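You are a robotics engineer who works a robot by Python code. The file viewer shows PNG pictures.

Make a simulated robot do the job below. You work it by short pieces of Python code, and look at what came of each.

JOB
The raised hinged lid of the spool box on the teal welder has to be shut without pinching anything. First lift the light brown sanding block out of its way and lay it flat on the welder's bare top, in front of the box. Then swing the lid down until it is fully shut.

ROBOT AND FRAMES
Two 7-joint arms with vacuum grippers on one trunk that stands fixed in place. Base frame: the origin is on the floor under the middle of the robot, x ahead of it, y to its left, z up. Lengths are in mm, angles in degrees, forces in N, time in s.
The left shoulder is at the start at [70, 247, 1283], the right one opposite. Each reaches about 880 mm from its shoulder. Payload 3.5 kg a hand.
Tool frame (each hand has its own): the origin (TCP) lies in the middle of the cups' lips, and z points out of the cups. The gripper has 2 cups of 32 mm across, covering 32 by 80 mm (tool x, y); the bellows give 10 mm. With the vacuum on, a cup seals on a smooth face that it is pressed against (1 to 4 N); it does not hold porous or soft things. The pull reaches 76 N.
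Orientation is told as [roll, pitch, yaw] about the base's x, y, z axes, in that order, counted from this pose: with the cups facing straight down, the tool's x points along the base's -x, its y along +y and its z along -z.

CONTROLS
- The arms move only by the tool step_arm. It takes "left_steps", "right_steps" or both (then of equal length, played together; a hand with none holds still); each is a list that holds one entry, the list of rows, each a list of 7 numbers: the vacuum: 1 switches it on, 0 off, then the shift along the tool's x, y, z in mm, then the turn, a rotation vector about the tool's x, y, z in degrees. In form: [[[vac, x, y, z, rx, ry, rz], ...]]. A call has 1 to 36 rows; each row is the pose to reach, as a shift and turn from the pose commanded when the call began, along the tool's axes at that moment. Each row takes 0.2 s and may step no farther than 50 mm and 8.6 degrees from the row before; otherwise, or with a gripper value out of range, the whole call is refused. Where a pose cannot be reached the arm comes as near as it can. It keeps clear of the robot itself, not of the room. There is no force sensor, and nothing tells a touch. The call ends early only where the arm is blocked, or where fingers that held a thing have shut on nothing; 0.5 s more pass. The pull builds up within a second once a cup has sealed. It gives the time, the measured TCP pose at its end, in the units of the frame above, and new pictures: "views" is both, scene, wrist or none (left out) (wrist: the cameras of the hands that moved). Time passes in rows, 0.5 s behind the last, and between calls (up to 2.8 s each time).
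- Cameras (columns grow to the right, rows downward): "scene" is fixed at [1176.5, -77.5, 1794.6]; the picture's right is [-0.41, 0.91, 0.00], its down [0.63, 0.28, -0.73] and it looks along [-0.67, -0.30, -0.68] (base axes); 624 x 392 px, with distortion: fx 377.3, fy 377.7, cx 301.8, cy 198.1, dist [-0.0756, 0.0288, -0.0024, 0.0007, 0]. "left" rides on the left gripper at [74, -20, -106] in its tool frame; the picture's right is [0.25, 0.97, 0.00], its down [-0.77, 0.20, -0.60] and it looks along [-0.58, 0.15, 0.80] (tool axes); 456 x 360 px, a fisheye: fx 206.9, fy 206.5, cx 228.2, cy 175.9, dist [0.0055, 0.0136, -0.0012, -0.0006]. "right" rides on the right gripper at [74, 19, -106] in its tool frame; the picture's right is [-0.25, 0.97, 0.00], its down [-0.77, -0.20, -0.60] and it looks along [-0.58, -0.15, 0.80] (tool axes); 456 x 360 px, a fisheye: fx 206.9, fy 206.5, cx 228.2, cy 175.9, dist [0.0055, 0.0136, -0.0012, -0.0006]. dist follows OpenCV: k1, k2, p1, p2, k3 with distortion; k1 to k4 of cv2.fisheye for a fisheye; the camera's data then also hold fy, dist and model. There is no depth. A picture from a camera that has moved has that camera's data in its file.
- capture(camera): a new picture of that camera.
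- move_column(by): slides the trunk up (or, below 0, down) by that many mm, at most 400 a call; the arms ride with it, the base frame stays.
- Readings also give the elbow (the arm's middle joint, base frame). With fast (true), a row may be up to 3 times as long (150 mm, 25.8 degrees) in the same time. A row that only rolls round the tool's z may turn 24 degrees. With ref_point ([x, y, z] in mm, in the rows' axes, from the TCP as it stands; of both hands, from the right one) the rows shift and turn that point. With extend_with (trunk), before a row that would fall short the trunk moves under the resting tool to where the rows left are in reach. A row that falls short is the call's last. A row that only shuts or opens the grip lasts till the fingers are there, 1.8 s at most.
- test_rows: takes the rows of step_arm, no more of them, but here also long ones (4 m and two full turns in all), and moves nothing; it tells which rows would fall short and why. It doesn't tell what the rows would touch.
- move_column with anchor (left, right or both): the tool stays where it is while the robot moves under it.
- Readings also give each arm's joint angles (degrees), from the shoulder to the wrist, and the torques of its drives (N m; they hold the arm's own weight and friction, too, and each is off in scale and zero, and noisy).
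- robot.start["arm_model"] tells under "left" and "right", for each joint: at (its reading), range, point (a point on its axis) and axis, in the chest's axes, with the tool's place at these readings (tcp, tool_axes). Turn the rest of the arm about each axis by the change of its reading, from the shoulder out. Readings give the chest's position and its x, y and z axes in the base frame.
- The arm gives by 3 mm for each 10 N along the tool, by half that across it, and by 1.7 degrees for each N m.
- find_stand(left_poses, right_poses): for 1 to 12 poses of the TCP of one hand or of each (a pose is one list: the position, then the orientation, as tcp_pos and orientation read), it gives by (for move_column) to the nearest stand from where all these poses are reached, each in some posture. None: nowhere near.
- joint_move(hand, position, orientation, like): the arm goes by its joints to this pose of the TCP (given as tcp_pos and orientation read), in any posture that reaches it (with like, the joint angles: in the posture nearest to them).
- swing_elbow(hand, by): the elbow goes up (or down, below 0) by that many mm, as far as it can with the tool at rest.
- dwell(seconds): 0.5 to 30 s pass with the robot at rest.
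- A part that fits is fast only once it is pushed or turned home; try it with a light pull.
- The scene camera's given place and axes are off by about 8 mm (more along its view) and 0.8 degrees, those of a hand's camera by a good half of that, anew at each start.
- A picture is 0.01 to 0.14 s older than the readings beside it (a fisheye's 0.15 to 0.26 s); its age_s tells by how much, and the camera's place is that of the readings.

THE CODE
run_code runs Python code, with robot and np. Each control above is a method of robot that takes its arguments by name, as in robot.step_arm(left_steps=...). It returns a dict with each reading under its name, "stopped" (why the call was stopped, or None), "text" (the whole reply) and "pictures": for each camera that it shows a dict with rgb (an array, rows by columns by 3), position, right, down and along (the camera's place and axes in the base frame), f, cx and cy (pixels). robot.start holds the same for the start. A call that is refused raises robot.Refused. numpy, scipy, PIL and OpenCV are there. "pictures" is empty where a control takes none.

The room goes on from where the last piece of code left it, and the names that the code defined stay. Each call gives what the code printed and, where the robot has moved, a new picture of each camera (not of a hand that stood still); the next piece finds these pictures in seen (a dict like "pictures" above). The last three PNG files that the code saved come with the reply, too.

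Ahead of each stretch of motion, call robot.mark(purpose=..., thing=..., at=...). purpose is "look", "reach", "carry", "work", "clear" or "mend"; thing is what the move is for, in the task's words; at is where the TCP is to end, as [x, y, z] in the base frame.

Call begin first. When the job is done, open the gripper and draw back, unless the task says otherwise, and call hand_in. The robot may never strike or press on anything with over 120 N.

Request:
begin()

```text
The code runs in /workdir/runs/start0.
clock: 0.0
left_tcp_pos: [458.7, -10.5, 1436.8]
left_orientation: [0.0, 0.0, 0.1]
left_joint angles: [165.3, -9.7, 37.9, 75.6, 26.3, -86.6, 12.6]
left_joint torques: [12.74, 8.15, -0.12, -7.95, -0.08, 0.02, -0.04]
left_elbow: [184.3, 167.4, 1615.6]
right_tcp_pos: [375.5, -515.1, 1320.5]
right_orientation: [0.1, -0.1, 0.0]
right_joint angles: [147.9, -4.3, -77.7, 100.9, -68.5, -55.1, -11.1]
right_joint torques: [12.24, -5.4, -4.95, -5.14, -0.12, -0.18, 0.19]
right_elbow: [266.4, -248.3, 1583.0]
trunk travel left (down, up): [-779.0, 61.0]
chest position: [0.7, -0.0, 1283.2]
chest axes: [[1.0, 0.0, -0.0001], [0.0, 1.0, 0.0002], [0.0001, -0.0002, 1.0]]
at 0 s; pictures: scene, right, left
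```

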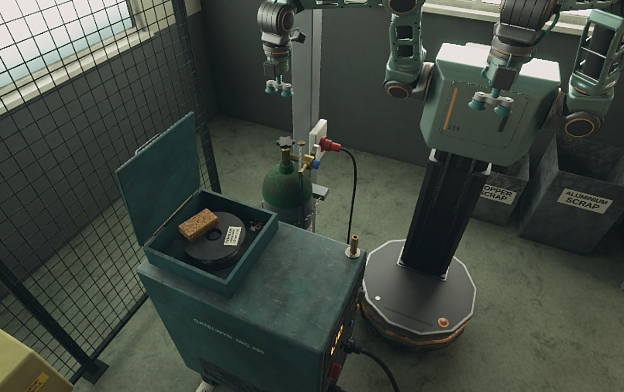

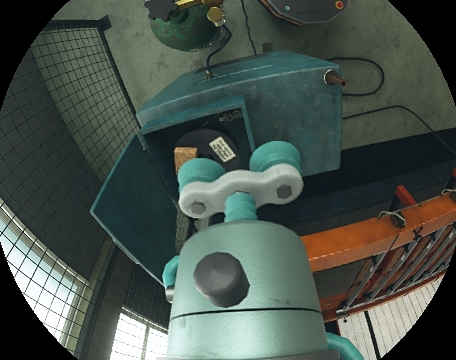

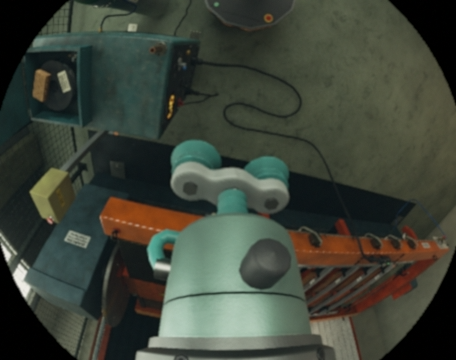

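```python
from PIL import Image
import cv2
s=robot.start
print({k:v for k,v in s.items() if k not in('pictures','text')})
P=s['pictures']
for k,p in P.items():
    print(k,{a:b for a,b in p.items() if a!='rgb'})
def crop(p,box,sc,name):
    im=Image.fromarray(p['rgb']).crop(box)
    im=im.resize((im.width*sc,im.height*sc),Image.BICUBIC)
    a=np.array(im).astype(float)/255
    a=(a**0.7*255).astype(np.uint8)
    Image.fromarray(a).save(name)
crop(P['scene'],(100,100,380,392),4,'a.png')
crop(P['right'],(70,30,370,300),4,'b.png')
crop(P['left'],(0,10,220,160),5,'c.png')
```

```text
{'stopped': None, 'clock': 0.0, 'left_tcp_pos': [458.7, -10.5, 1436.8], 'left_orientation': [0.0, 0.0, 0.1], 'left_joint angles': [165.3, -9.7, 37.9, 75.6, 26.3, -86.6, 12.6], 'left_joint torques': [12.74, 8.15, -0.12, -7.95, -0.08, 0.02, -0.04], 'left_elbow': [184.3, 167.4, 1615.6], 'right_tcp_pos': [375.5, -515.1, 1320.5], 'right_orientation': [0.1, -0.1, 0.0], 'right_joint angles': [147.9, -4.3, -77.7, 100.9, -68.5, -55.1, -11.1], 'right_joint torques': [12.24, -5.4, -4.95, -5.14, -0.12, -0.18, 0.19], 'right_elbow': [266.4, -248.3, 1583.0], 'trunk travel left (down, up)': [-779.0, 61.0], 'chest position': [0.7, -0.0, 1283.2], 'chest axes': [[1.0, 0.0, -0.0001], [0.0, 1.0, 0.0002], [0.0001, -0.0002, 1.0]], 'arm_model': {'left': {'at': [165.33, -9.71, 37.86, 75.61, 26.29, -86.58, 12.63], 'range': [[-66.0, 170.0], [-23.0, 147.0], [-147.0, 147.0], [2.0, 144.0], [-84.0, 84.0], [-115.0, 115.0], [-172.0, 172.0]], 'point': [[69.9, 174.4, 0.1], [69.9, 246.9, 0.0], [96.6, 228.9, 102.2], [181.9, 167.9, 331.4], [382.5, 6.7, 348.7], [458.2, -10.2, 344.1], [458.2, -10.2, 289.1]], 'axis': [[0.0, -1.0, 0.0002], [-0.9674, 0.0, 0.2531], [-0.2495, 0.1686, -0.9536], [0.6274, 0.7782, -0.0266], [0.0583, -0.0129,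 0.9982], [-0.2186, -0.9758, 0.0001], [0.0001, 0.0001, 1.0]], 'slides': [False, False, False, False, False, False, False], 'tcp': [458.2, -10.2, 154.1], 'tool_axes': [[-1.0, 0.0, 0.0001], [0.0, 1.0, -0.0001], [-0.0001, -0.0001, -1.0]]}, 'right': {'at': [147.92, -4.35, -77.68, 100.94, -68.48, -55.08, -11.12], 'range': [[-66.0, 170.0], [-23.0, 147.0], [-147.0, 147.0], [2.0, 144.0], [-84.0, 84.0], [-115.0, 115.0], [-172.0, 172.0]], 'point': [[69.9, -174.0, 0.1], [69.9, -246.5, 0.1], [126.6, -238.3, 90.7], [265.8, -249.6, 300.4], [312.9, -501.7, 272.2], [375.5, -513.9, 227.7], [375.5, -514.0, 172.7]], 'axis': [[0.0, -1.0, 0.0002], [0.8474, -0.0001, -0.531], [0.5295, 0.076, 0.8449], [0.8192, 0.2127, -0.5325], [-0.5616, 0.1102, -0.82], [-0.1928, -0.9812, 0.0002], [0.0001, -0.0002, -1.0]], 'slides': [False, False, False, False, False, False, False], 'tcp': [375.5, -514.0, 37.7], 'tool_axes': [[-1.0, -0.0001, -0.0001], [-0.0001, 1.0, -0.0002], [0.0001, -0.0002, -1.0]]}}}
scene {'position': array([1176.5,  -77.5, 1794.6]), 'right': array([-0.405 ,  0.9143,  0.    ]), 'down': array([ 0.626 ,  0.2773, -0.7289]), 'along': array([-0.6664, -0.2952, -0.6846]), 'f': 377.3, 'cx': 301.8, 'cy': 198.1, 'fy': 377.7, 'dist': array([-0.0756,  0.0288, -0.0024,  0.0007,  0.    ]), 'model': 'radial', 'age_s': 0.089}
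right {'position': array([ 301. , -495.5, 1424.7]), 'right': array([ 0.2524,  0.9676, -0.002 ]), 'down': array([ 0.7708, -0.1999,  0.605 ]), 'along': array([ 0.5849, -0.1543, -0.7963]), 'f': 206.9, 'cx': 228.2, 'cy': 175.9, 'fy': 206.5, 'dist': array([ 0.0055,  0.0136, -0.0012, -0.0006]), 'model': 'fisheye', 'age_s': 0.198}
left {'position': array([ 384.2,  -29.9, 1542.3]), 'right': array([-2.536e-01,  9.673e-01, -2.000e-04]), 'down': array([0.7709, 0.2023, 0.6041]), 'along': array([ 0.5844,  0.153 , -0.7969]), 'f': 206.9, 'cx': 228.2, 'cy': 175.9, 'fy': 206.5, 'dist': array([ 0.0055,  0.0136, -0.0012, -0.0006]), 'model': 'fisheye', 'age_s': 0.235}
at 0 s; pictures: a.png, b.png, c.png
```

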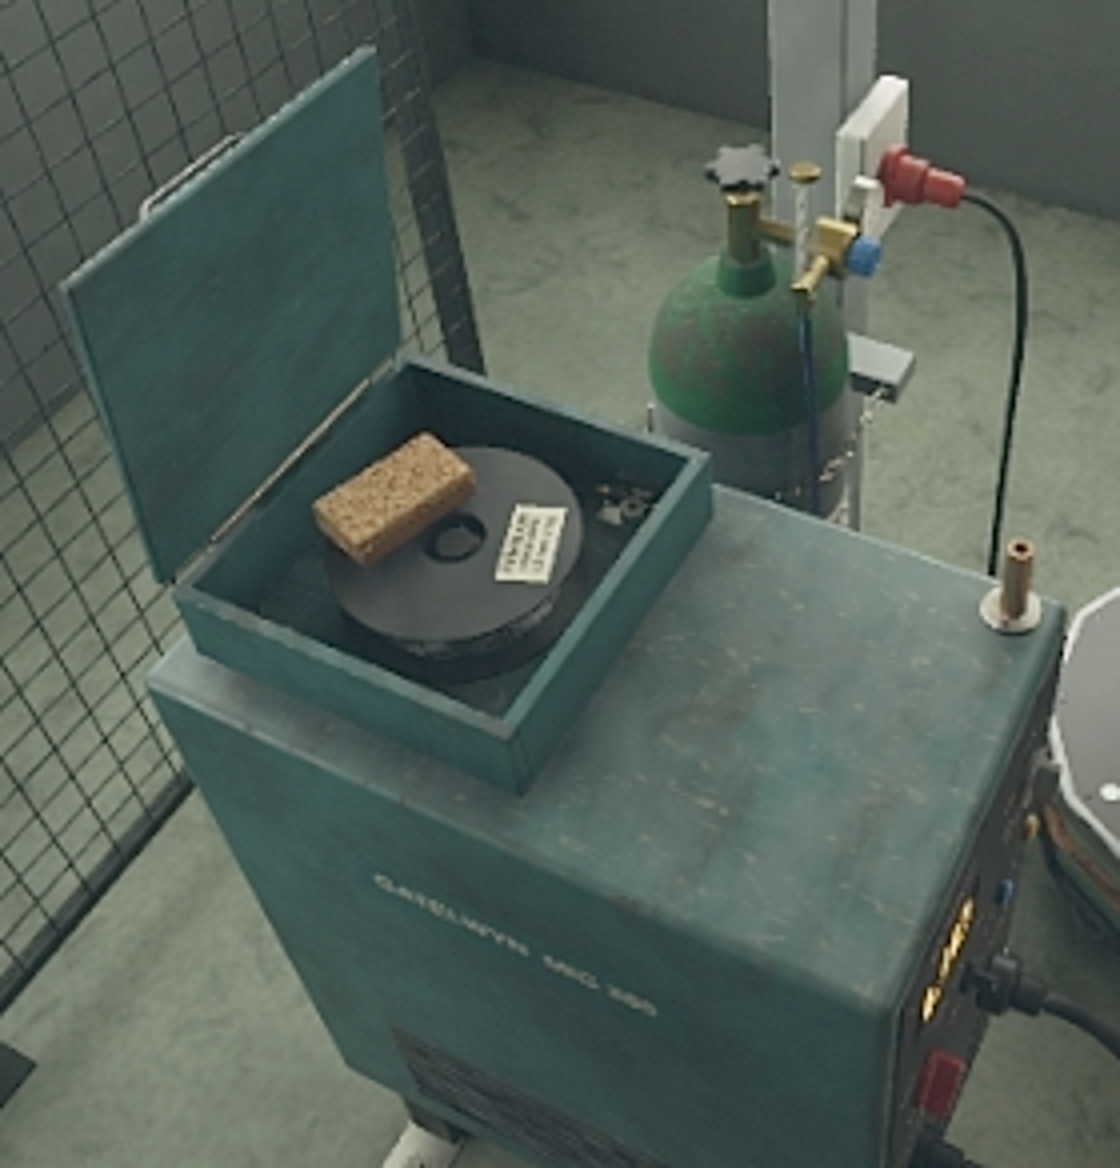

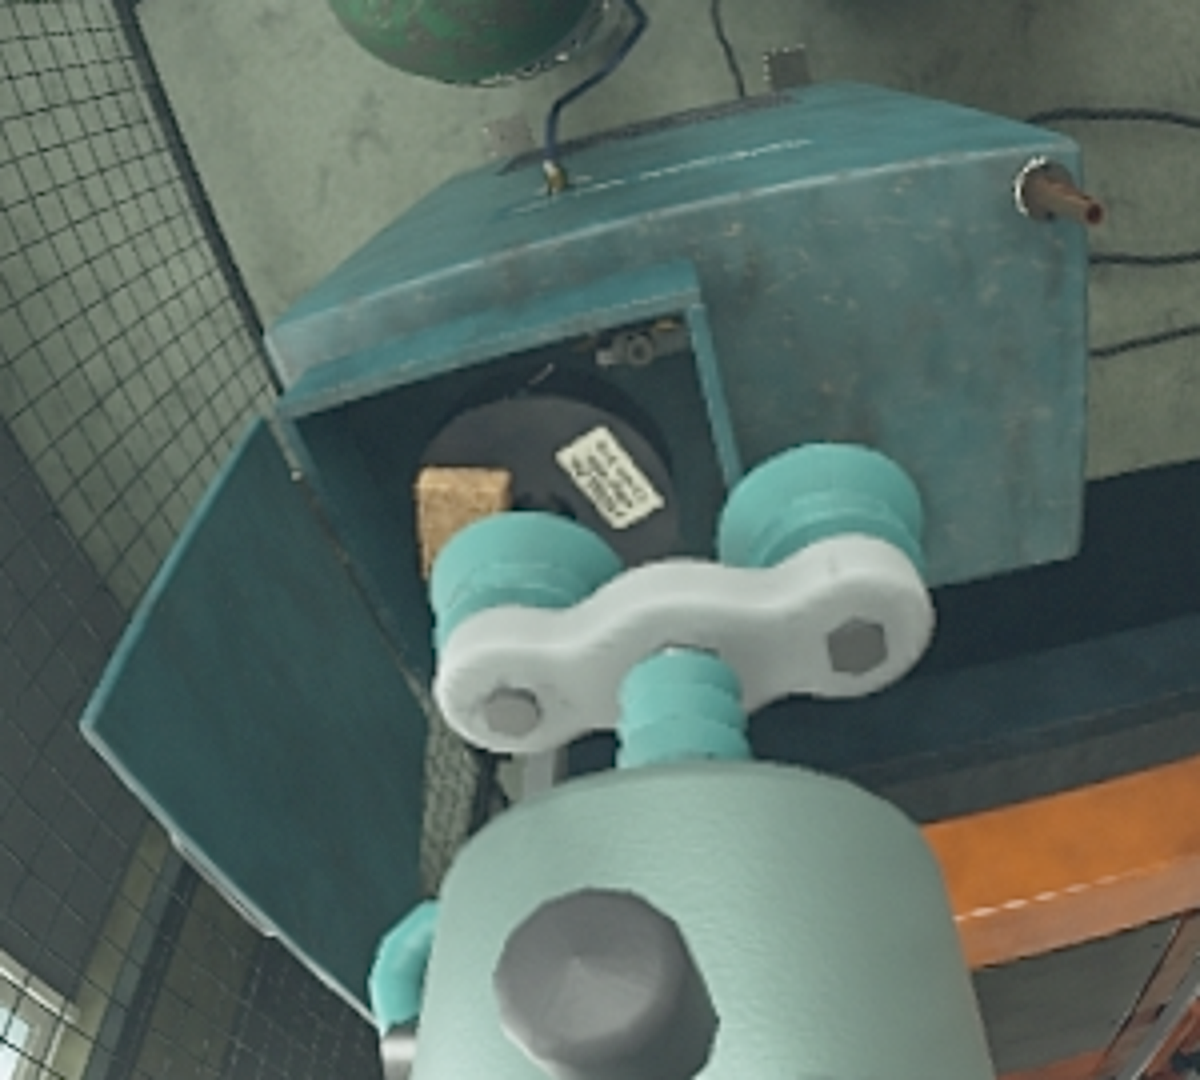

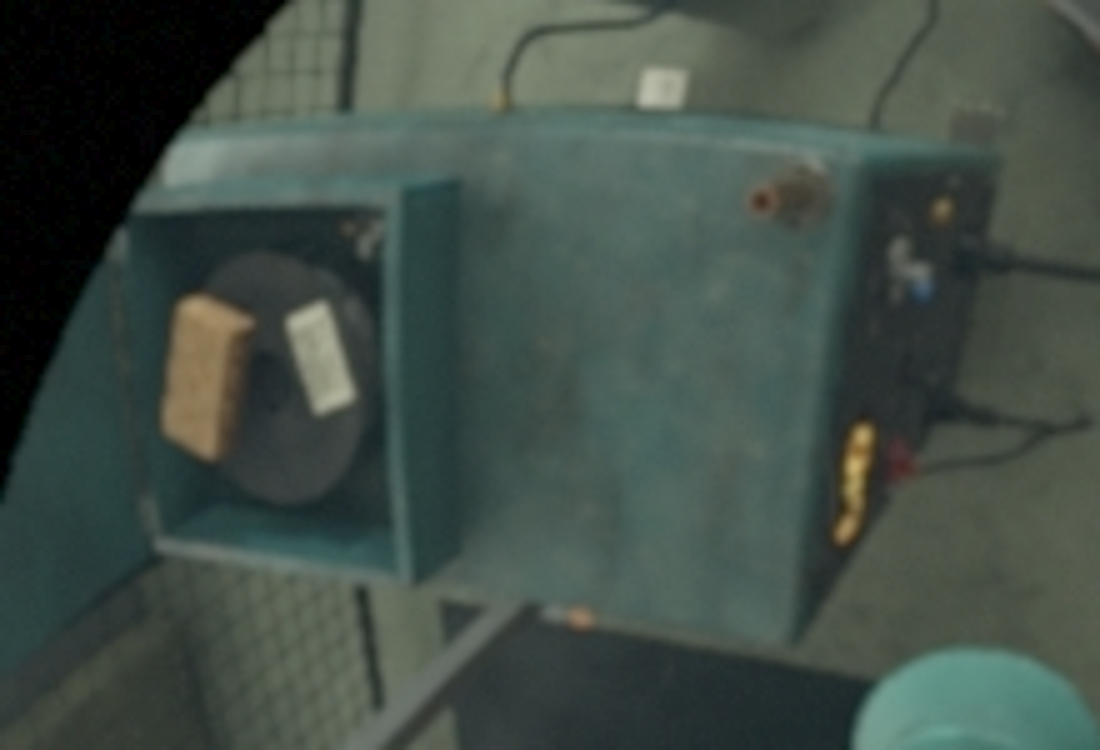

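```python
def ray(p,uv):
    K=np.array([[p['f'],0,p['cx']],[0,p['fy'],p['cy']],[0,0,1.]])
    pt=np.array(uv,float).reshape(1,1,2)
    if p['model']=='fisheye':
        x=(uv[0]-p['cx'])/p['f'];y=(uv[1]-p['cy'])/p['fy'];td=np.hypot(x,y);k=p['dist'];t=td
        for i in range(30): t=td/(1+k[0]*t**2+k[1]*t**4+k[2]*t**6+k[3]*t**8)
        v=np.array([np.sin(t)*x/td,np.sin(t)*y/td,np.cos(t)])
    else:
        n=cv2.undistortPoints(pt,K,np.array(p['dist'])).ravel(); v=np.array([n[0],n[1],1])
    d=v[0]*p['right']+v[1]*p['down']+v[2]*p['along']
    return np.array(p['position']),d/np.linalg.norm(d)
def proj(p,X):
    X=np.atleast_2d(np.array(X,float))-p['position']
    x=X@p['right'];y=X@p['down'];z=X@p['along'];k=p['dist']
    if p['model']=='fisheye':
        r=np.hypot(x,y);t=np.arctan2(r,z);td=t*(1+k[0]*t**2+k[1]*t**4+k[2]*t**6+k[3]*t**8)
        a=x/r*td;b=y/r*td
    else:
        x=x/z;y=y/z;r2=x*x+y*y;c=1+k[0]*r2+k[1]*r2**2+k[4]*r2**3
        a=x*c+2*k[2]*x*y+k[3]*(r2+2*x*x);b=y*c+k[2]*(r2+2*y*y)+2*k[3]*x*y
    return np.c_[a*p['f']+p['cx'],b*p['fy']+p['cy']]
def tri(obs):
    A=np.zeros((3,3));b=np.zeros(3);R=[ray(p,uv) for p,uv in obs]
    for o,d in R:
        M=np.eye(3)-np.outer(d,d);A+=M;b+=M@o
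    X=np.linalg.solve(A,b)
    return X,[round(float(np.linalg.norm(np.cross(X-o,d))),1) for o,d in R]
def onz(p,uv,z):
    o,d=ray(p,uv);return o+d*(z-o[2])/d[2]
def un(u,v,x0,y0,sc): return ((u+.5)/sc-.5+x0,(v+.5)/sc-.5+y0)
S=lambda u,v:(P['scene'],un(u,v,100,100,4))
Rr=lambda u,v:(P['right'],un(u,v,70,30,4))
L=lambda u,v:(P['left'],un(u,v,0,10,5))
np.set_printoptions(precision=1,suppress=True)
F={'A':[S(710,455),Rr(700,298),L(400,187)],'B':[S(512,738),L(412,580)],'C':[S(402,352),Rr(277,408)],'D':[S(175,595),L(155,548)],
'E':[S(372,47),Rr(83,725)],'Abase':[S(712,515),Rr(692,260),L(460,178)],'Bbase':[S(522,793),L(460,553)],
'nozzle':[S(1020,548),Rr(1095,212),L(762,201)],
'blk1':[S(428,432),Rr(418,470),L(185,295)],'blk2':[S(474,470),Rr(508,472),L(232,322)],'blk3':[S(358,548),L(210,460)],'blk4':[S(314,506),L(163,425)],
'lab1':[S(517,505),Rr(556,455),L(286,320)],'lab2':[S(567,509),Rr(603,426),L(326,301)],'lab3':[S(547,584),Rr(664,502),L(357,400)],'lab4':[S(497,580),Rr(620,530),L(315,416)],
'wNear':[S(1065,605),Rr(1080,145),L(855,150)],'wFar':[S(888,1010),Rr(1080,553),L(795,642)]}
for k,o in F.items(): print(k,*tri(o))
```

```text
A [ 452.  -489.3  947.4] [5.9, 7.3, 3.5]
B [ 735.6 -488.2  944. ] [1.2, 1.2]
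C [ 446.7 -778.6  950.1] [0.9, 0.9]
D [ 739.2 -769.9  954.3] [1.7, 1.7]
E [ 441.3 -743.1 1248.7] [1.7, 1.7]
Abase [ 450.5 -490.4  875.1] [4.7, 5.2, 4.7]
Bbase [ 740.4 -485.7  882.6] [3.0, 3.0]
nozzle [ 444.  -234.6  945.9] [4.2, 4.0, 3.1]
blk1 [ 523.2 -700.2  949.4] [3.9, 4.6, 7.6]
blk2 [ 542.4 -643.7  950.2] [2.4, 4.4, 6.0]
blk3 [ 651.5 -670.1  962.4] [0.9, 0.9]
blk4 [ 628.5 -728.2  957.9] [1.7, 1.7]
lab1 [ 545.9 -609.4  929.3] [4.3, 5.8, 6.1]
lab2 [ 532.6 -572.3  927. ] [4.6, 6.1, 5.9]
lab3 [ 603.4 -547.5  925.1] [4.7, 6.1, 7.2]
lab4 [ 616.6 -583.5  929.4] [4.5, 5.9, 6.0]
wNear [ 414.3 -202.1  866.4] [6.4, 3.5, 3.5]
wFar [ 774.5 -201.3  866.3] [1.4, 3.2, 2.8]
at 0 s; pictures: none, as the robot has not moved
```

```python
crop(P['scene'],(105,100,225,260),7,'a.png')
crop(P['scene'],(165,190,285,305),9,'b.png')
def mark(p,box,sc,pts,name,lines=()):
    im=Image.fromarray(p['rgb']).crop(box)
    im=im.resize((im.width*sc,im.height*sc),Image.BICUBIC)
    a=np.ascontiguousarray(((np.array(im)/255.)**0.7*255).astype(np.uint8))
    f=lambda X:((proj(p,X)-np.array(box[:2])+.5)*sc-.5)
    if len(pts):
        for q in f(pts): cv2.circle(a,(int(round(q[0])),int(round(q[1]))),3,(255,0,0),-1)
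    for X,Y in lines:
        q=f(np.linspace(X,Y,20)); cv2.polylines(a,[np.round(q).astype(np.int32)],False,(255,255,0),1)
    if name: Image.fromarray(a).save(name)
    return a
def cups(c):
    t=np.linspace(0,2*np.pi,13)
    return np.vstack([np.array(c)+np.c_[16*np.cos(t),16*np.sin(t)+s_,0*t] for s_ in(-24,24)])
a1=mark(P['scene'],(250,40,310,110),9,cups(s['right_tcp_pos']),None)
a2=mark(P['scene'],(462,55,522,125),9,cups(s['left_tcp_pos']),None)
Image.fromarray(np.hstack([a1,a2])).save('c.png')
```

```text
at 0 s; pictures: a.png, b.png, c.png
```

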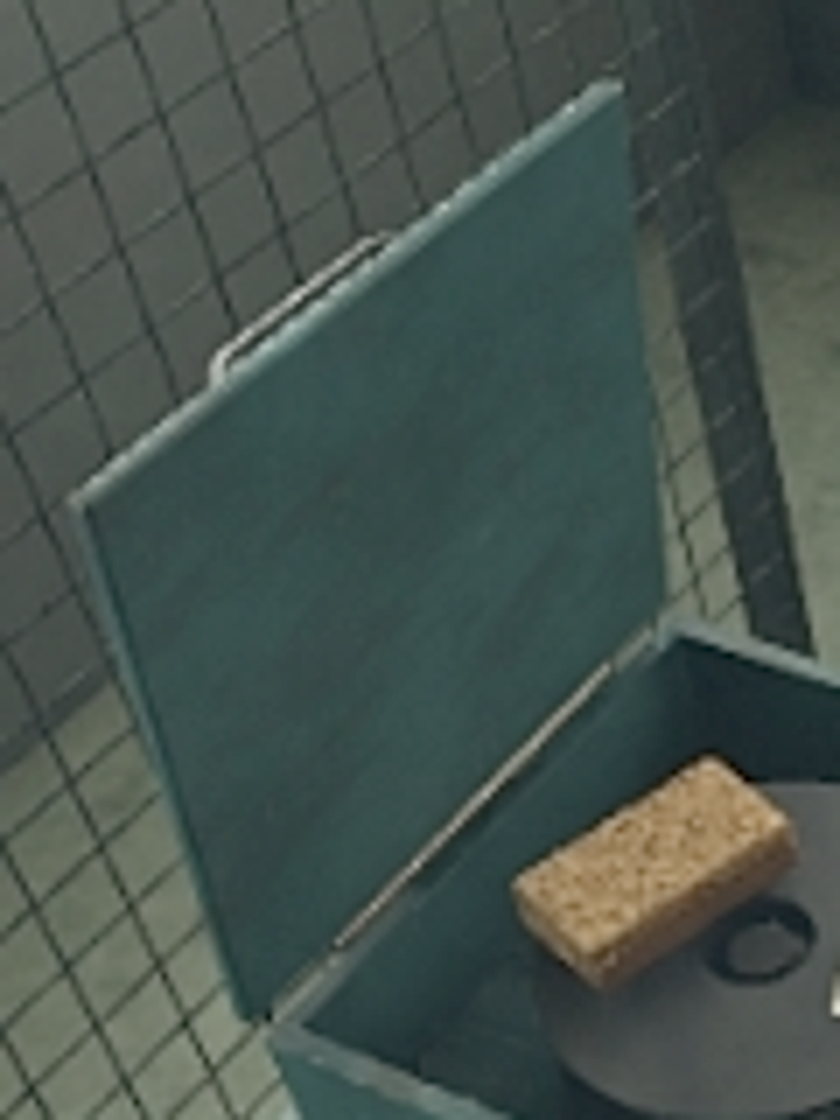

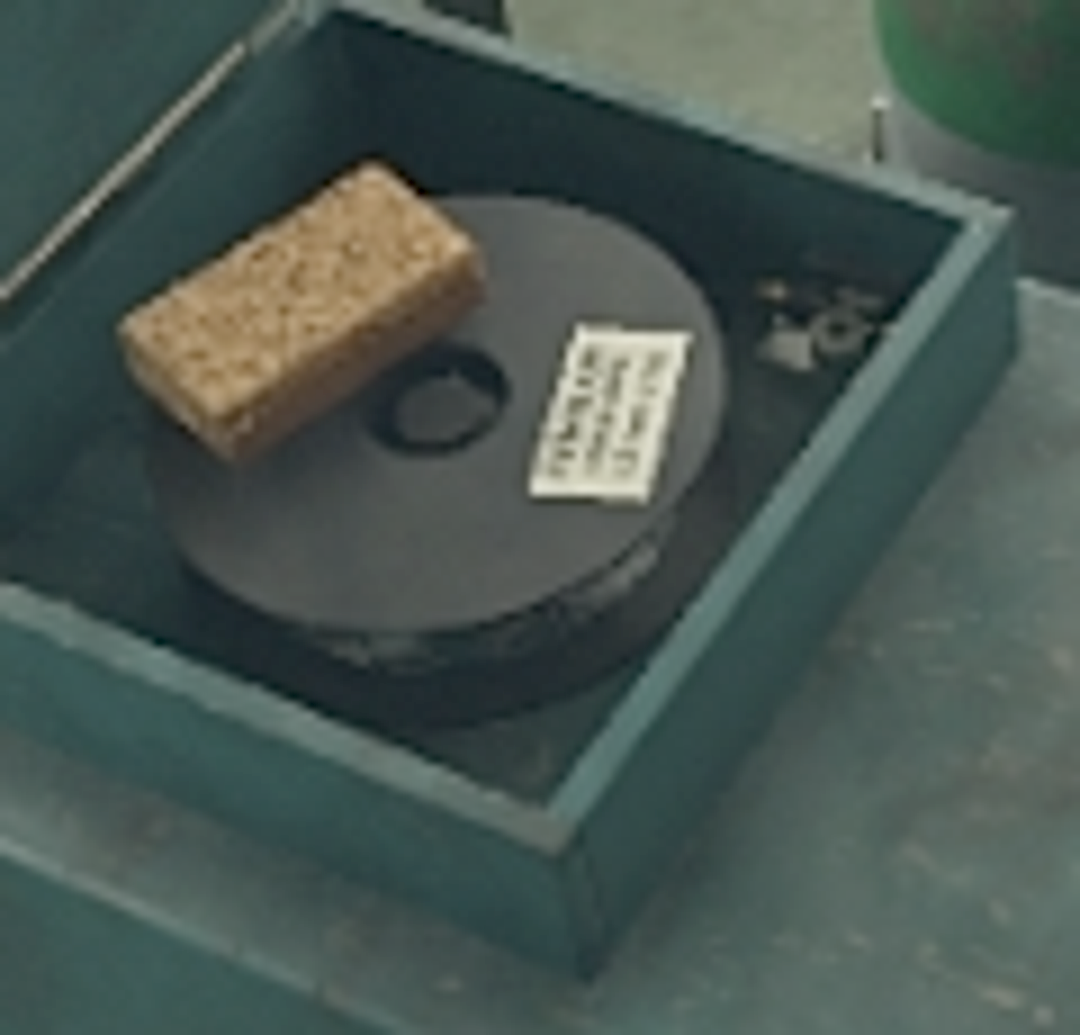

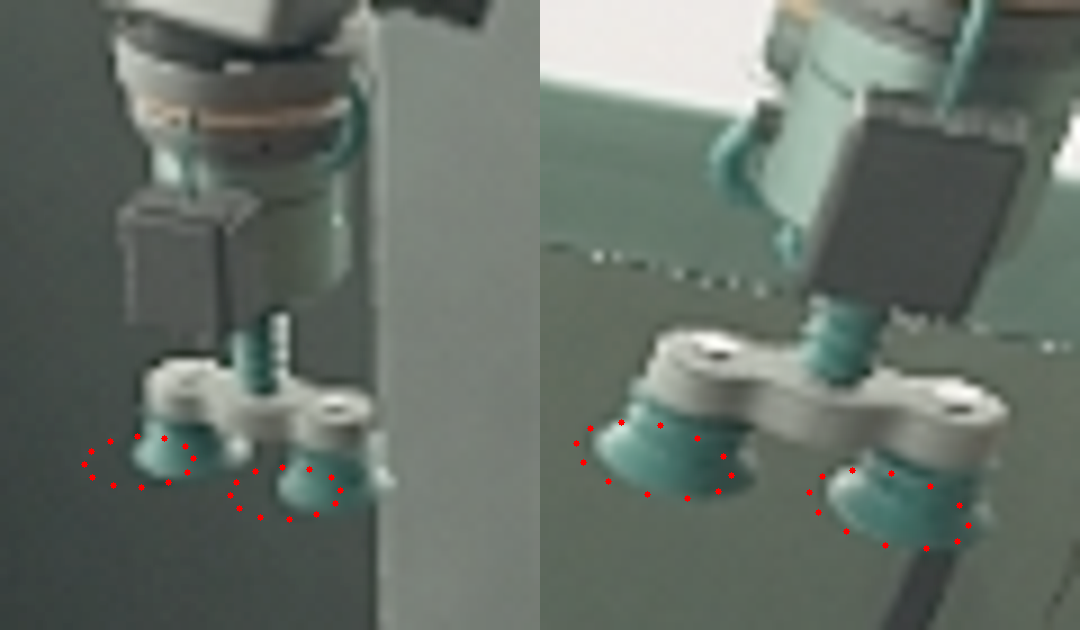

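```python
mark(P['right'],(165,125,315,225),7,cups(s['right_tcp_pos']),'a.png')
mark(P['left'],(155,125,305,225),7,cups(s['left_tcp_pos']),'b.png')
crop(P['right'],(80,110,200,300),6,'c.png')
```

```text
at 0 s; pictures: a.png, b.png, c.png
```

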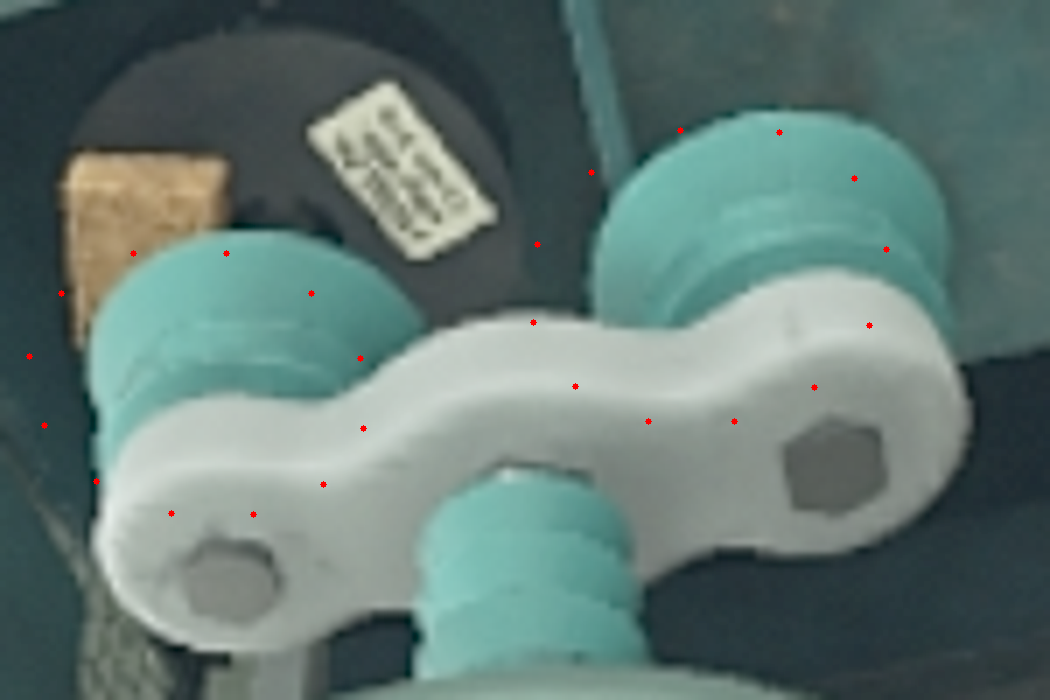

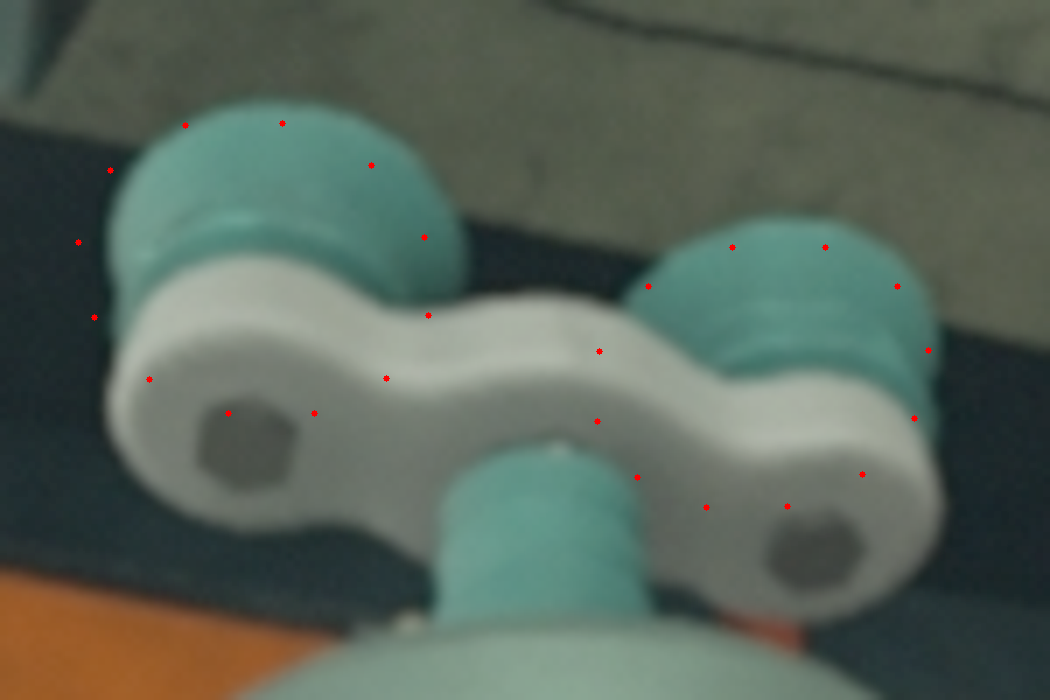

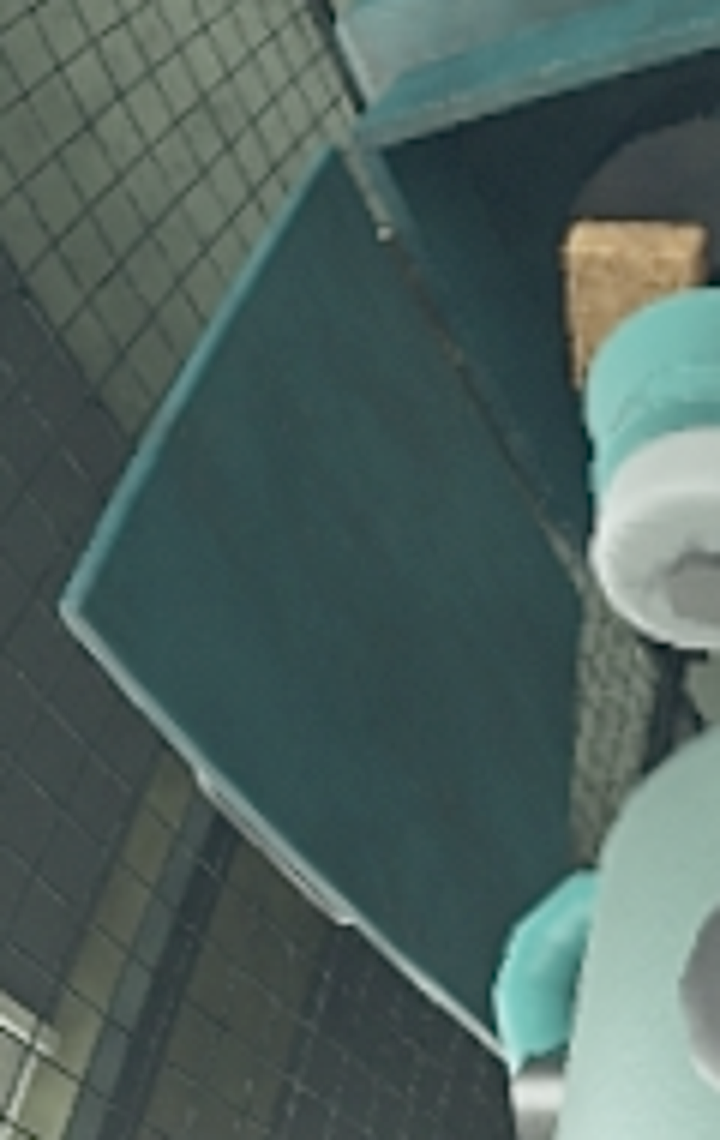

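```python
from scipy.spatial.transform import Rotation as Rot
from scipy.optimize import least_squares
for k in P: P[k]['name']=k
def corr(p,c):
    M=np.c_[p['right'],p['down'],p['along']]
    M2=M@Rot.from_rotvec(np.radians(c[3:6])).as_matrix()
    q=dict(p);q['position']=p['position']+M@c[:3];q['right'],q['down'],q['along']=M2.T
    return q
M0=dict(bx=593,by=-778,bz=948,byaw=0,bw=290,bd=290,bh=72,ang=83,ll=295,lw=292,lt=10,hy=-3,hz=3,kx=587,ky=-685,kz=955,kyaw=-14,kl=115,kw=60,kh=28,lo=0)
def Rz(a): return Rot.from_euler('z',a,degrees=True).as_matrix()
def boxpt(m,sx,sy,dz=0): return np.array([m['bx'],m['by'],m['bz']])+Rz(m['byaw'])@np.array([sx*m['bw']/2,sy*m['bd'],dz])
def lidpt(m,x,r,t,ang=None):
    a=np.radians(m['ang'] if ang is None else ang)
    return np.array([m['bx'],m['by'],m['bz']])+Rz(m['byaw'])@np.array([x,m['hy']+r*np.cos(a)-t*np.sin(a),m['hz']+r*np.sin(a)+t*np.cos(a)])
def blkpt(m,sx,sy,sz=0): return np.array([m['kx'],m['ky'],m['kz']])+Rz(m['kyaw'])@np.array([sx*m['kl']/2,sy*m['kw']/2,-sz*m['kh']])
S7=lambda u,v:(P['scene'],un(u,v,105,100,7)); S9=lambda u,v:(P['scene'],un(u,v,165,190,9))
R7=lambda u,v:(P['right'],un(u,v,165,125,7)); R6=lambda u,v:(P['right'],un(u,v,80,110,6))
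MO=[(lambda m:boxpt(m,-1,1),[S9(1015,210),Rr(701,297),L(401,187)]),
(lambda m:boxpt(m,1,1),[S9(562,856),L(412,582)]),
(lambda m:boxpt(m,-1,0),[S7(668,616),R6(356,135)]),
(lambda m:boxpt(m,1,0),[S7(268,1035),L(153,549)]),
(lambda m:boxpt(m,-1,1,-m['bh']),[S9(1020,350),Rr(692,260),L(460,178)]),
(lambda m:boxpt(m,1,1,-m['bh']),[S9(588,982),L(460,553)]),
(lambda m:lidpt(m,-m['lw']/2,m['ll'],0),[S7(624,90),R6(78,607)]),
(lambda m:lidpt(m,-m['lw']/2,m['ll'],m['lt']),[S7(603,79),R6(57,607)]),
(lambda m:lidpt(m,m['lw']/2,m['ll'],0),[S7(85,508)]),
(lambda m:lidpt(m,m['lw']/2,m['ll'],m['lt']),[S7(67,499)]),
(lambda m:blkpt(m,-1,-1),[S9(373,157),R7(60,187),L(182,297)]),
(lambda m:blkpt(m,-1,1),[S9(480,243),R7(220,187),L(232,322)]),
(lambda m:blkpt(m,1,1),[S9(215,424),L(210,462)]),
(lambda m:blkpt(m,1,-1),[S9(113,328),L(160,427)]),
(lambda m:blkpt(m,1,1,1),[S9(232,468)]),
(lambda m:blkpt(m,-1,1,1),[S9(488,290),R7(230,154)]),
(lambda m:blkpt(m,-1,-1,1),[R7(72,152)]),
]
FO={'lab1':[S9(578,324),R7(305,130),L(286,320)],'lab2':[S9(694,334),R7(389,79),L(326,301)],'lab3':[S9(645,503),R7(499,213),L(357,400)],'lab4':[S9(529,494),R7(418,263),L(315,416)],
'nozzle':[S(1020,548),Rr(1095,212),L(762,201)],'hp1':[S7(612,668),R6(383,233)],'hose':[Rr(555,178),L(502,100)]}
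KO=[]
def addcup(p,c,off,sig=0.7): KO.append((p,np.array(c,float),proj(p,c)[0]+np.array(off),sig))
r0=np.array(s['right_tcp_pos']);l0=np.array(s['left_tcp_pos']);e=np.array([0,24,0])
addcup(P['scene'],r0,(5.3,-1.0));addcup(P['scene'],l0,(2.1,0))
addcup(P['right'],r0-e,(8.6,-2.4),1);addcup(P['right'],r0+e,(8.6,-2.1),1)
addcup(P['left'],l0-e,(4.8,-2.4),1);addcup(P['left'],l0+e,(1.5,-3.4),1)
def fit(M0,MO,FO,KO,extra=None):
    mk=list(M0);fk=list(FO);cams=['scene','right','left']
    x0=np.r_[np.zeros(18),[M0[k] for k in mk],np.concatenate([tri(FO[k])[0] for k in fk])]
    def unp(x):
        return {c:x[6*i:6*i+6] for i,c in enumerate(cams)},dict(zip(mk,x[18:18+len(mk)])),dict(zip(fk,x[18+len(mk):].reshape(-1,3)))
    def res(x):
        C,m,f=unp(x);r=[]
        r+=list(C['scene']/np.array([5,5,9,.6,.6,.6]))
        for c in cams[1:]: r+=list(C[c]/np.array([3,3,4,.35,.35,.35]))
        for fn,o in MO:
            for p,uv in o: r+=list((proj(corr(p,C[p['name']]),fn(m))[0]-uv)/.6)
        for k in fk:
            for p,uv in FO[k]: r+=list((proj(corr(p,C[p['name']]),f[k])[0]-uv)/.4)
        for p,X,uv,sg in KO: r+=list((proj(corr(p,C[p['name']]),X)[0]-uv)/sg)
        r+=[(m[k]-M0[k])/100 for k in mk]
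        r+=[(m['hy']+3)/3,(m['hz']-2)/3]
        if extra: r+=extra(m,f)
        return np.array(r)
    o=least_squares(res,x0,loss='soft_l1')
    sd=np.sqrt(np.diag(np.linalg.inv(o.jac.T@o.jac)))
    C,m,f=unp(o.x);_,ms,_=unp(sd)
    print('cost',o.cost,len(o.fun),'max',np.abs(o.fun).max());print({k:np.round(v,2).tolist() for k,v in C.items()});print({k:(round(m[k],1),round(ms[k],1)) for k in m});print(f)
    return C,m,f
ex=lambda m,f:[(f['lab%d'%i][2]-(m['kz']-m['kh']))/1 for i in(1,2,3,4)]
C,m,f=fit(M0,MO,FO,KO,ex)
def lines(m):
    Ls=[]
    q=[boxpt(m,-1,0),boxpt(m,1,0),boxpt(m,1,1),boxpt(m,-1,1)];Ls+=[(q[i],q[(i+1)%4]) for i in range(4)]
    q=[lidpt(m,-m['lw']/2,0,0),lidpt(m,m['lw']/2,0,0),lidpt(m,m['lw']/2,m['ll'],0),lidpt(m,-m['lw']/2,m['ll'],0)];Ls+=[(q[i],q[(i+1)%4]) for i in range(4)]
    q=[blkpt(m,-1,-1),blkpt(m,1,-1),blkpt(m,1,1),blkpt(m,-1,1)];Ls+=[(q[i],q[(i+1)%4]) for i in range(4)]
    return Ls
cc=lambda p:corr(p,C[p['name']])
mark(cc(P['scene']),(100,100,380,392),4,[],'a.png',lines(m));mark(cc(P['right']),(70,30,370,300),4,[],'b.png',lines(m))
crop(P['scene'],(0,0,330,392),3,'c.png')
```

```text
cost 28.135569086244047 163 max 2.9662552329072867
{'scene': [0.01, 3.09, -13.98, -0.16, -0.63, -0.46], 'right': [-5.72, 1.43, -0.59, 0.02, 0.1, 0.14], 'left': [-1.94, 2.36, -4.79, 0.17, -0.05, 0.17]}
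{'bx': (np.float64(599.4), np.float64(2.1)), 'by': (np.float64(-797.2), np.float64(4.1)), 'bz': (np.float64(935.6), np.float64(3.4)), 'byaw': (np.float64(-0.2), np.float64(0.3)), 'bw': (np.float64(295.4), np.float64(1.9)), 'bd': (np.float64(297.2), np.float64(2.7)), 'bh': (np.float64(71.9), np.float64(2.4)), 'ang': (np.float64(82.4), np.float64(0.8)), 'll': (np.float64(305.0), np.float64(4.4)), 'lw': (np.float64(301.6), np.float64(2.1)), 'lt': (np.float64(8.5), np.float64(1.4)), 'hy': (np.float64(-2.9), np.float64(3.0)), 'hz': (np.float64(2.0), np.float64(3.0)), 'kx': (np.float64(594.0), np.float64(2.2)), 'ky': (np.float64(-706.2), np.float64(3.0)), 'kz': (np.float64(943.0), np.float64(3.5)), 'kyaw': (np.float64(-18.8), np.float64(0.8)), 'kl': (np.float64(111.9), np.float64(1.6)), 'kw': (np.float64(63.2), np.float64(1.6)), 'kh': (np.float64(26.0), np.float64(1.7)), 'lo': (np.float64(-0.0), np.float64(100.0))}
{'lab1': array([ 549.6, -623.5,  917. ]), 'lab2': array([ 536. , -584.2,  916.7]), 'lab3': array([ 608.5, -558.2,  916.4]), 'lab4': array([ 622.6, -596.9,  917.1]), 'nozzle': array([ 445.5, -239.5,  939.7]), 'hp1': array([ 500.6, -799.8,  941.3]), 'hose': array([ 399.1, -600. ,  662.1])}
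at 0 s; pictures: a.png, b.png, c.png
```

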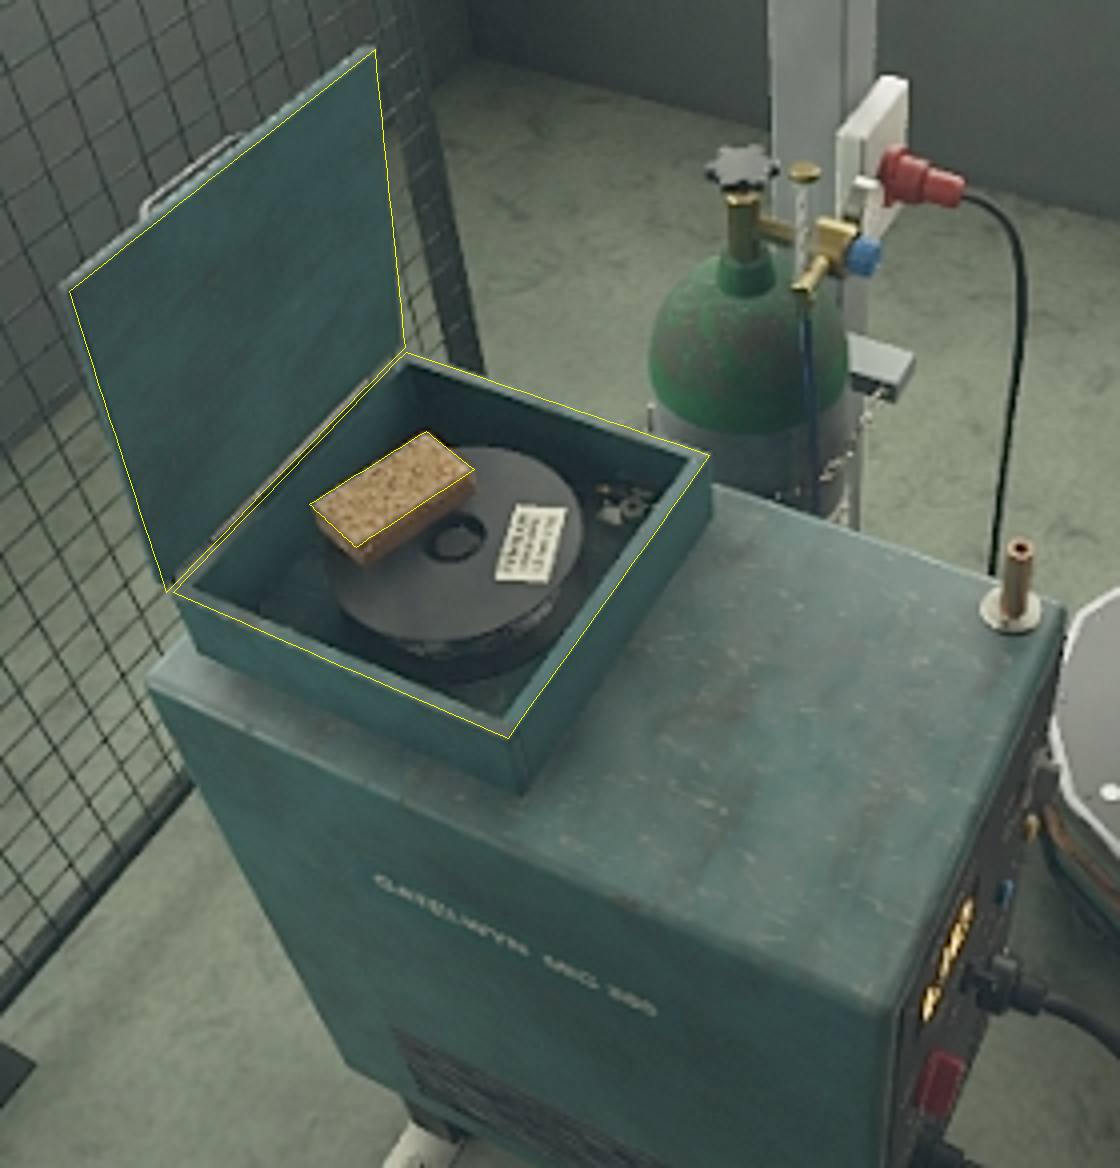

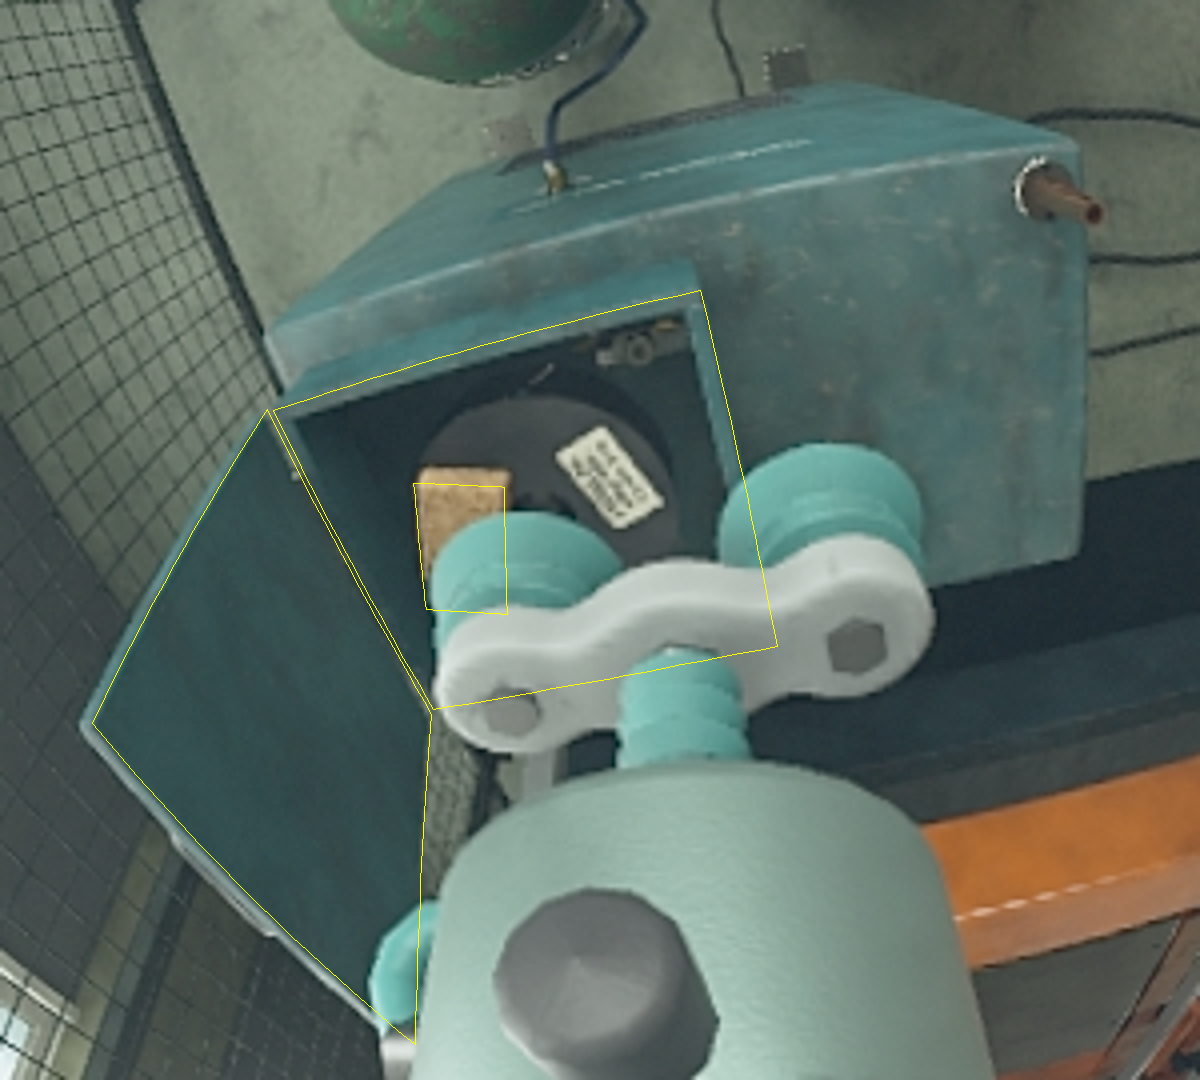

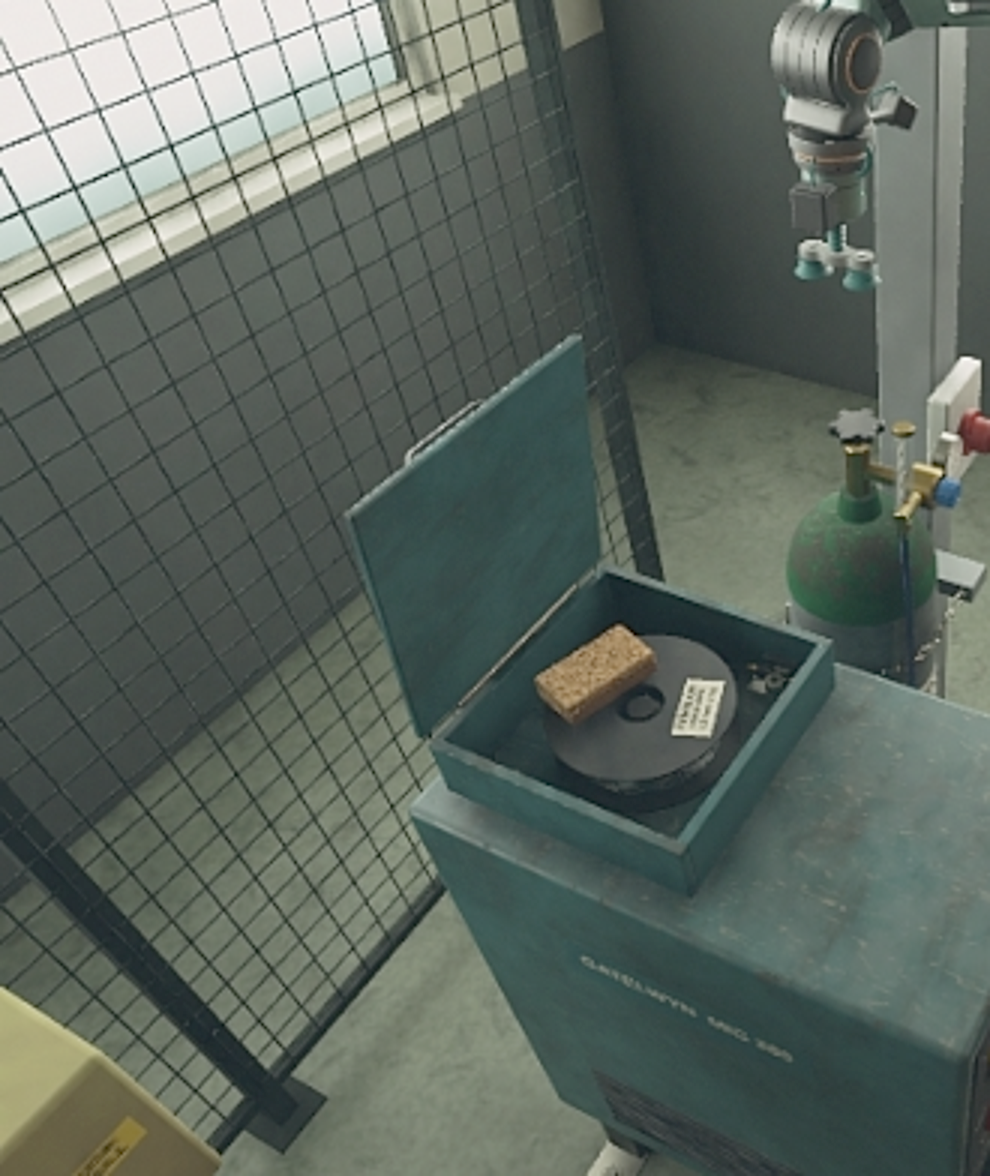

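```python
sc_=cc(P['scene'])
S3=lambda u,v:un(u,v,0,0,3)
print('foot',onz(sc_,S3(283,1118),0), onz(sc_,S3(327,1100),0),onz(sc_,S3(283,1153),0))
for z in(50,100,150): print('rail',z,onz(sc_,S3(275,1075),z),onz(sc_,S3(440,888),z))
print('rail r',[onz(cc(P['right']),un(u,v,70,30,4),100) for u,v in[(130,0),(280,390)]])
print('rail l',[onz(cc(P['left']),un(u,v,0,10,5),100) for u,v in[(352,10),(365,600)]])
print('valve',tri([(sc_,un(742,165,100,100,4)),(cc(P['right']),(160,8))]))
for k,uv in {'wn':(1065,605),'wf':(888,1010),'wb':(148,682)}.items(): print(k,onz(sc_,un(*uv,100,100,4),864))
AM=s['arm_model']['right']
def fk(q,chest=np.array([0.7,0,1283.2]),AM=AM):
    R=np.eye(3);t=np.zeros(3);pts=[];ax=[];Rs=[]
    for i in range(7):
        p=np.array(AM['point'][i]);a=np.array(AM['axis'][i]);a=a/np.linalg.norm(a)
        pts.append(R@p+t+chest);ax.append(R@a)
        Ri=Rot.from_rotvec(a*np.radians(q[i]-AM['at'][i])).as_matrix()
        t=t+R@(p-Ri@p);R=R@Ri
    return R@np.array(AM['tcp'])+t+chest,R@np.array(AM['tool_axes']).T,np.array(pts),np.array(ax)
tcp,Rt,pts,ax=fk(s['right_joint angles']);print(tcp,Rt,pts)
mark(sc_,(235,0,435,120),6,pts,'a.png',[(pts[5]-50*ax[5],pts[5]+50*ax[5])])
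_,_,ptl,axl=fk(s['left_joint angles'],AM=s['arm_model']['left'])
mark(sc_,(440,0,624,150),6,ptl,'b.png',[(ptl[5]-50*axl[5],ptl[5]+50*axl[5])])
print((pts[5]-sc_['position'])@sc_['along']/377.3/6,(ptl[5]-sc_['position'])@sc_['along']/377.3/6)
```

```text
foot [  975.9 -1269.5     0. ] [  922.3 -1226.5     0. ] [ 1016.4 -1227.8     0. ]
rail 50 [  936.7 -1300.2    50. ] [  548.9 -1292.1    50. ]
rail 100 [  943.9 -1265.1   100. ] [  567.1 -1257.3   100. ]
rail 150 [  951.1 -1230.1   150. ] [  585.3 -1222.5   150. ]
rail r [array([  -80.9, -1241.1,   100. ]), array([  676.1, -1267.6,   100. ])]
rail l [array([  261.9, -1265.2,   100. ]), array([ 1282.1, -1256.6,   100. ])]
valve (array([ 198.2, -597.1, 1027. ]), [2.8, 2.8])
wn [ 422.7 -202.7  864. ]
wf [ 785.4 -203.6  864. ]
wb [ 788.2 -814.1  864. ]
[ 376.1 -514.3 1320.8] [[-1.  0. -0.]
 [ 0.  1.  0.]
 [ 0.  0. -1.]] [[  70.6 -174.  1283.3]
 [  70.6 -246.5 1283.3]
 [ 127.3 -238.4 1373.9]
 [ 266.6 -249.9 1583.5]
 [ 313.6 -502.  1555.3]
 [ 376.2 -514.2 1510.8]
 [ 376.2 -514.3 1455.8]]
0.38436367773995855 0.25714341237576993
at 0 s; pictures: a.png, b.png
```

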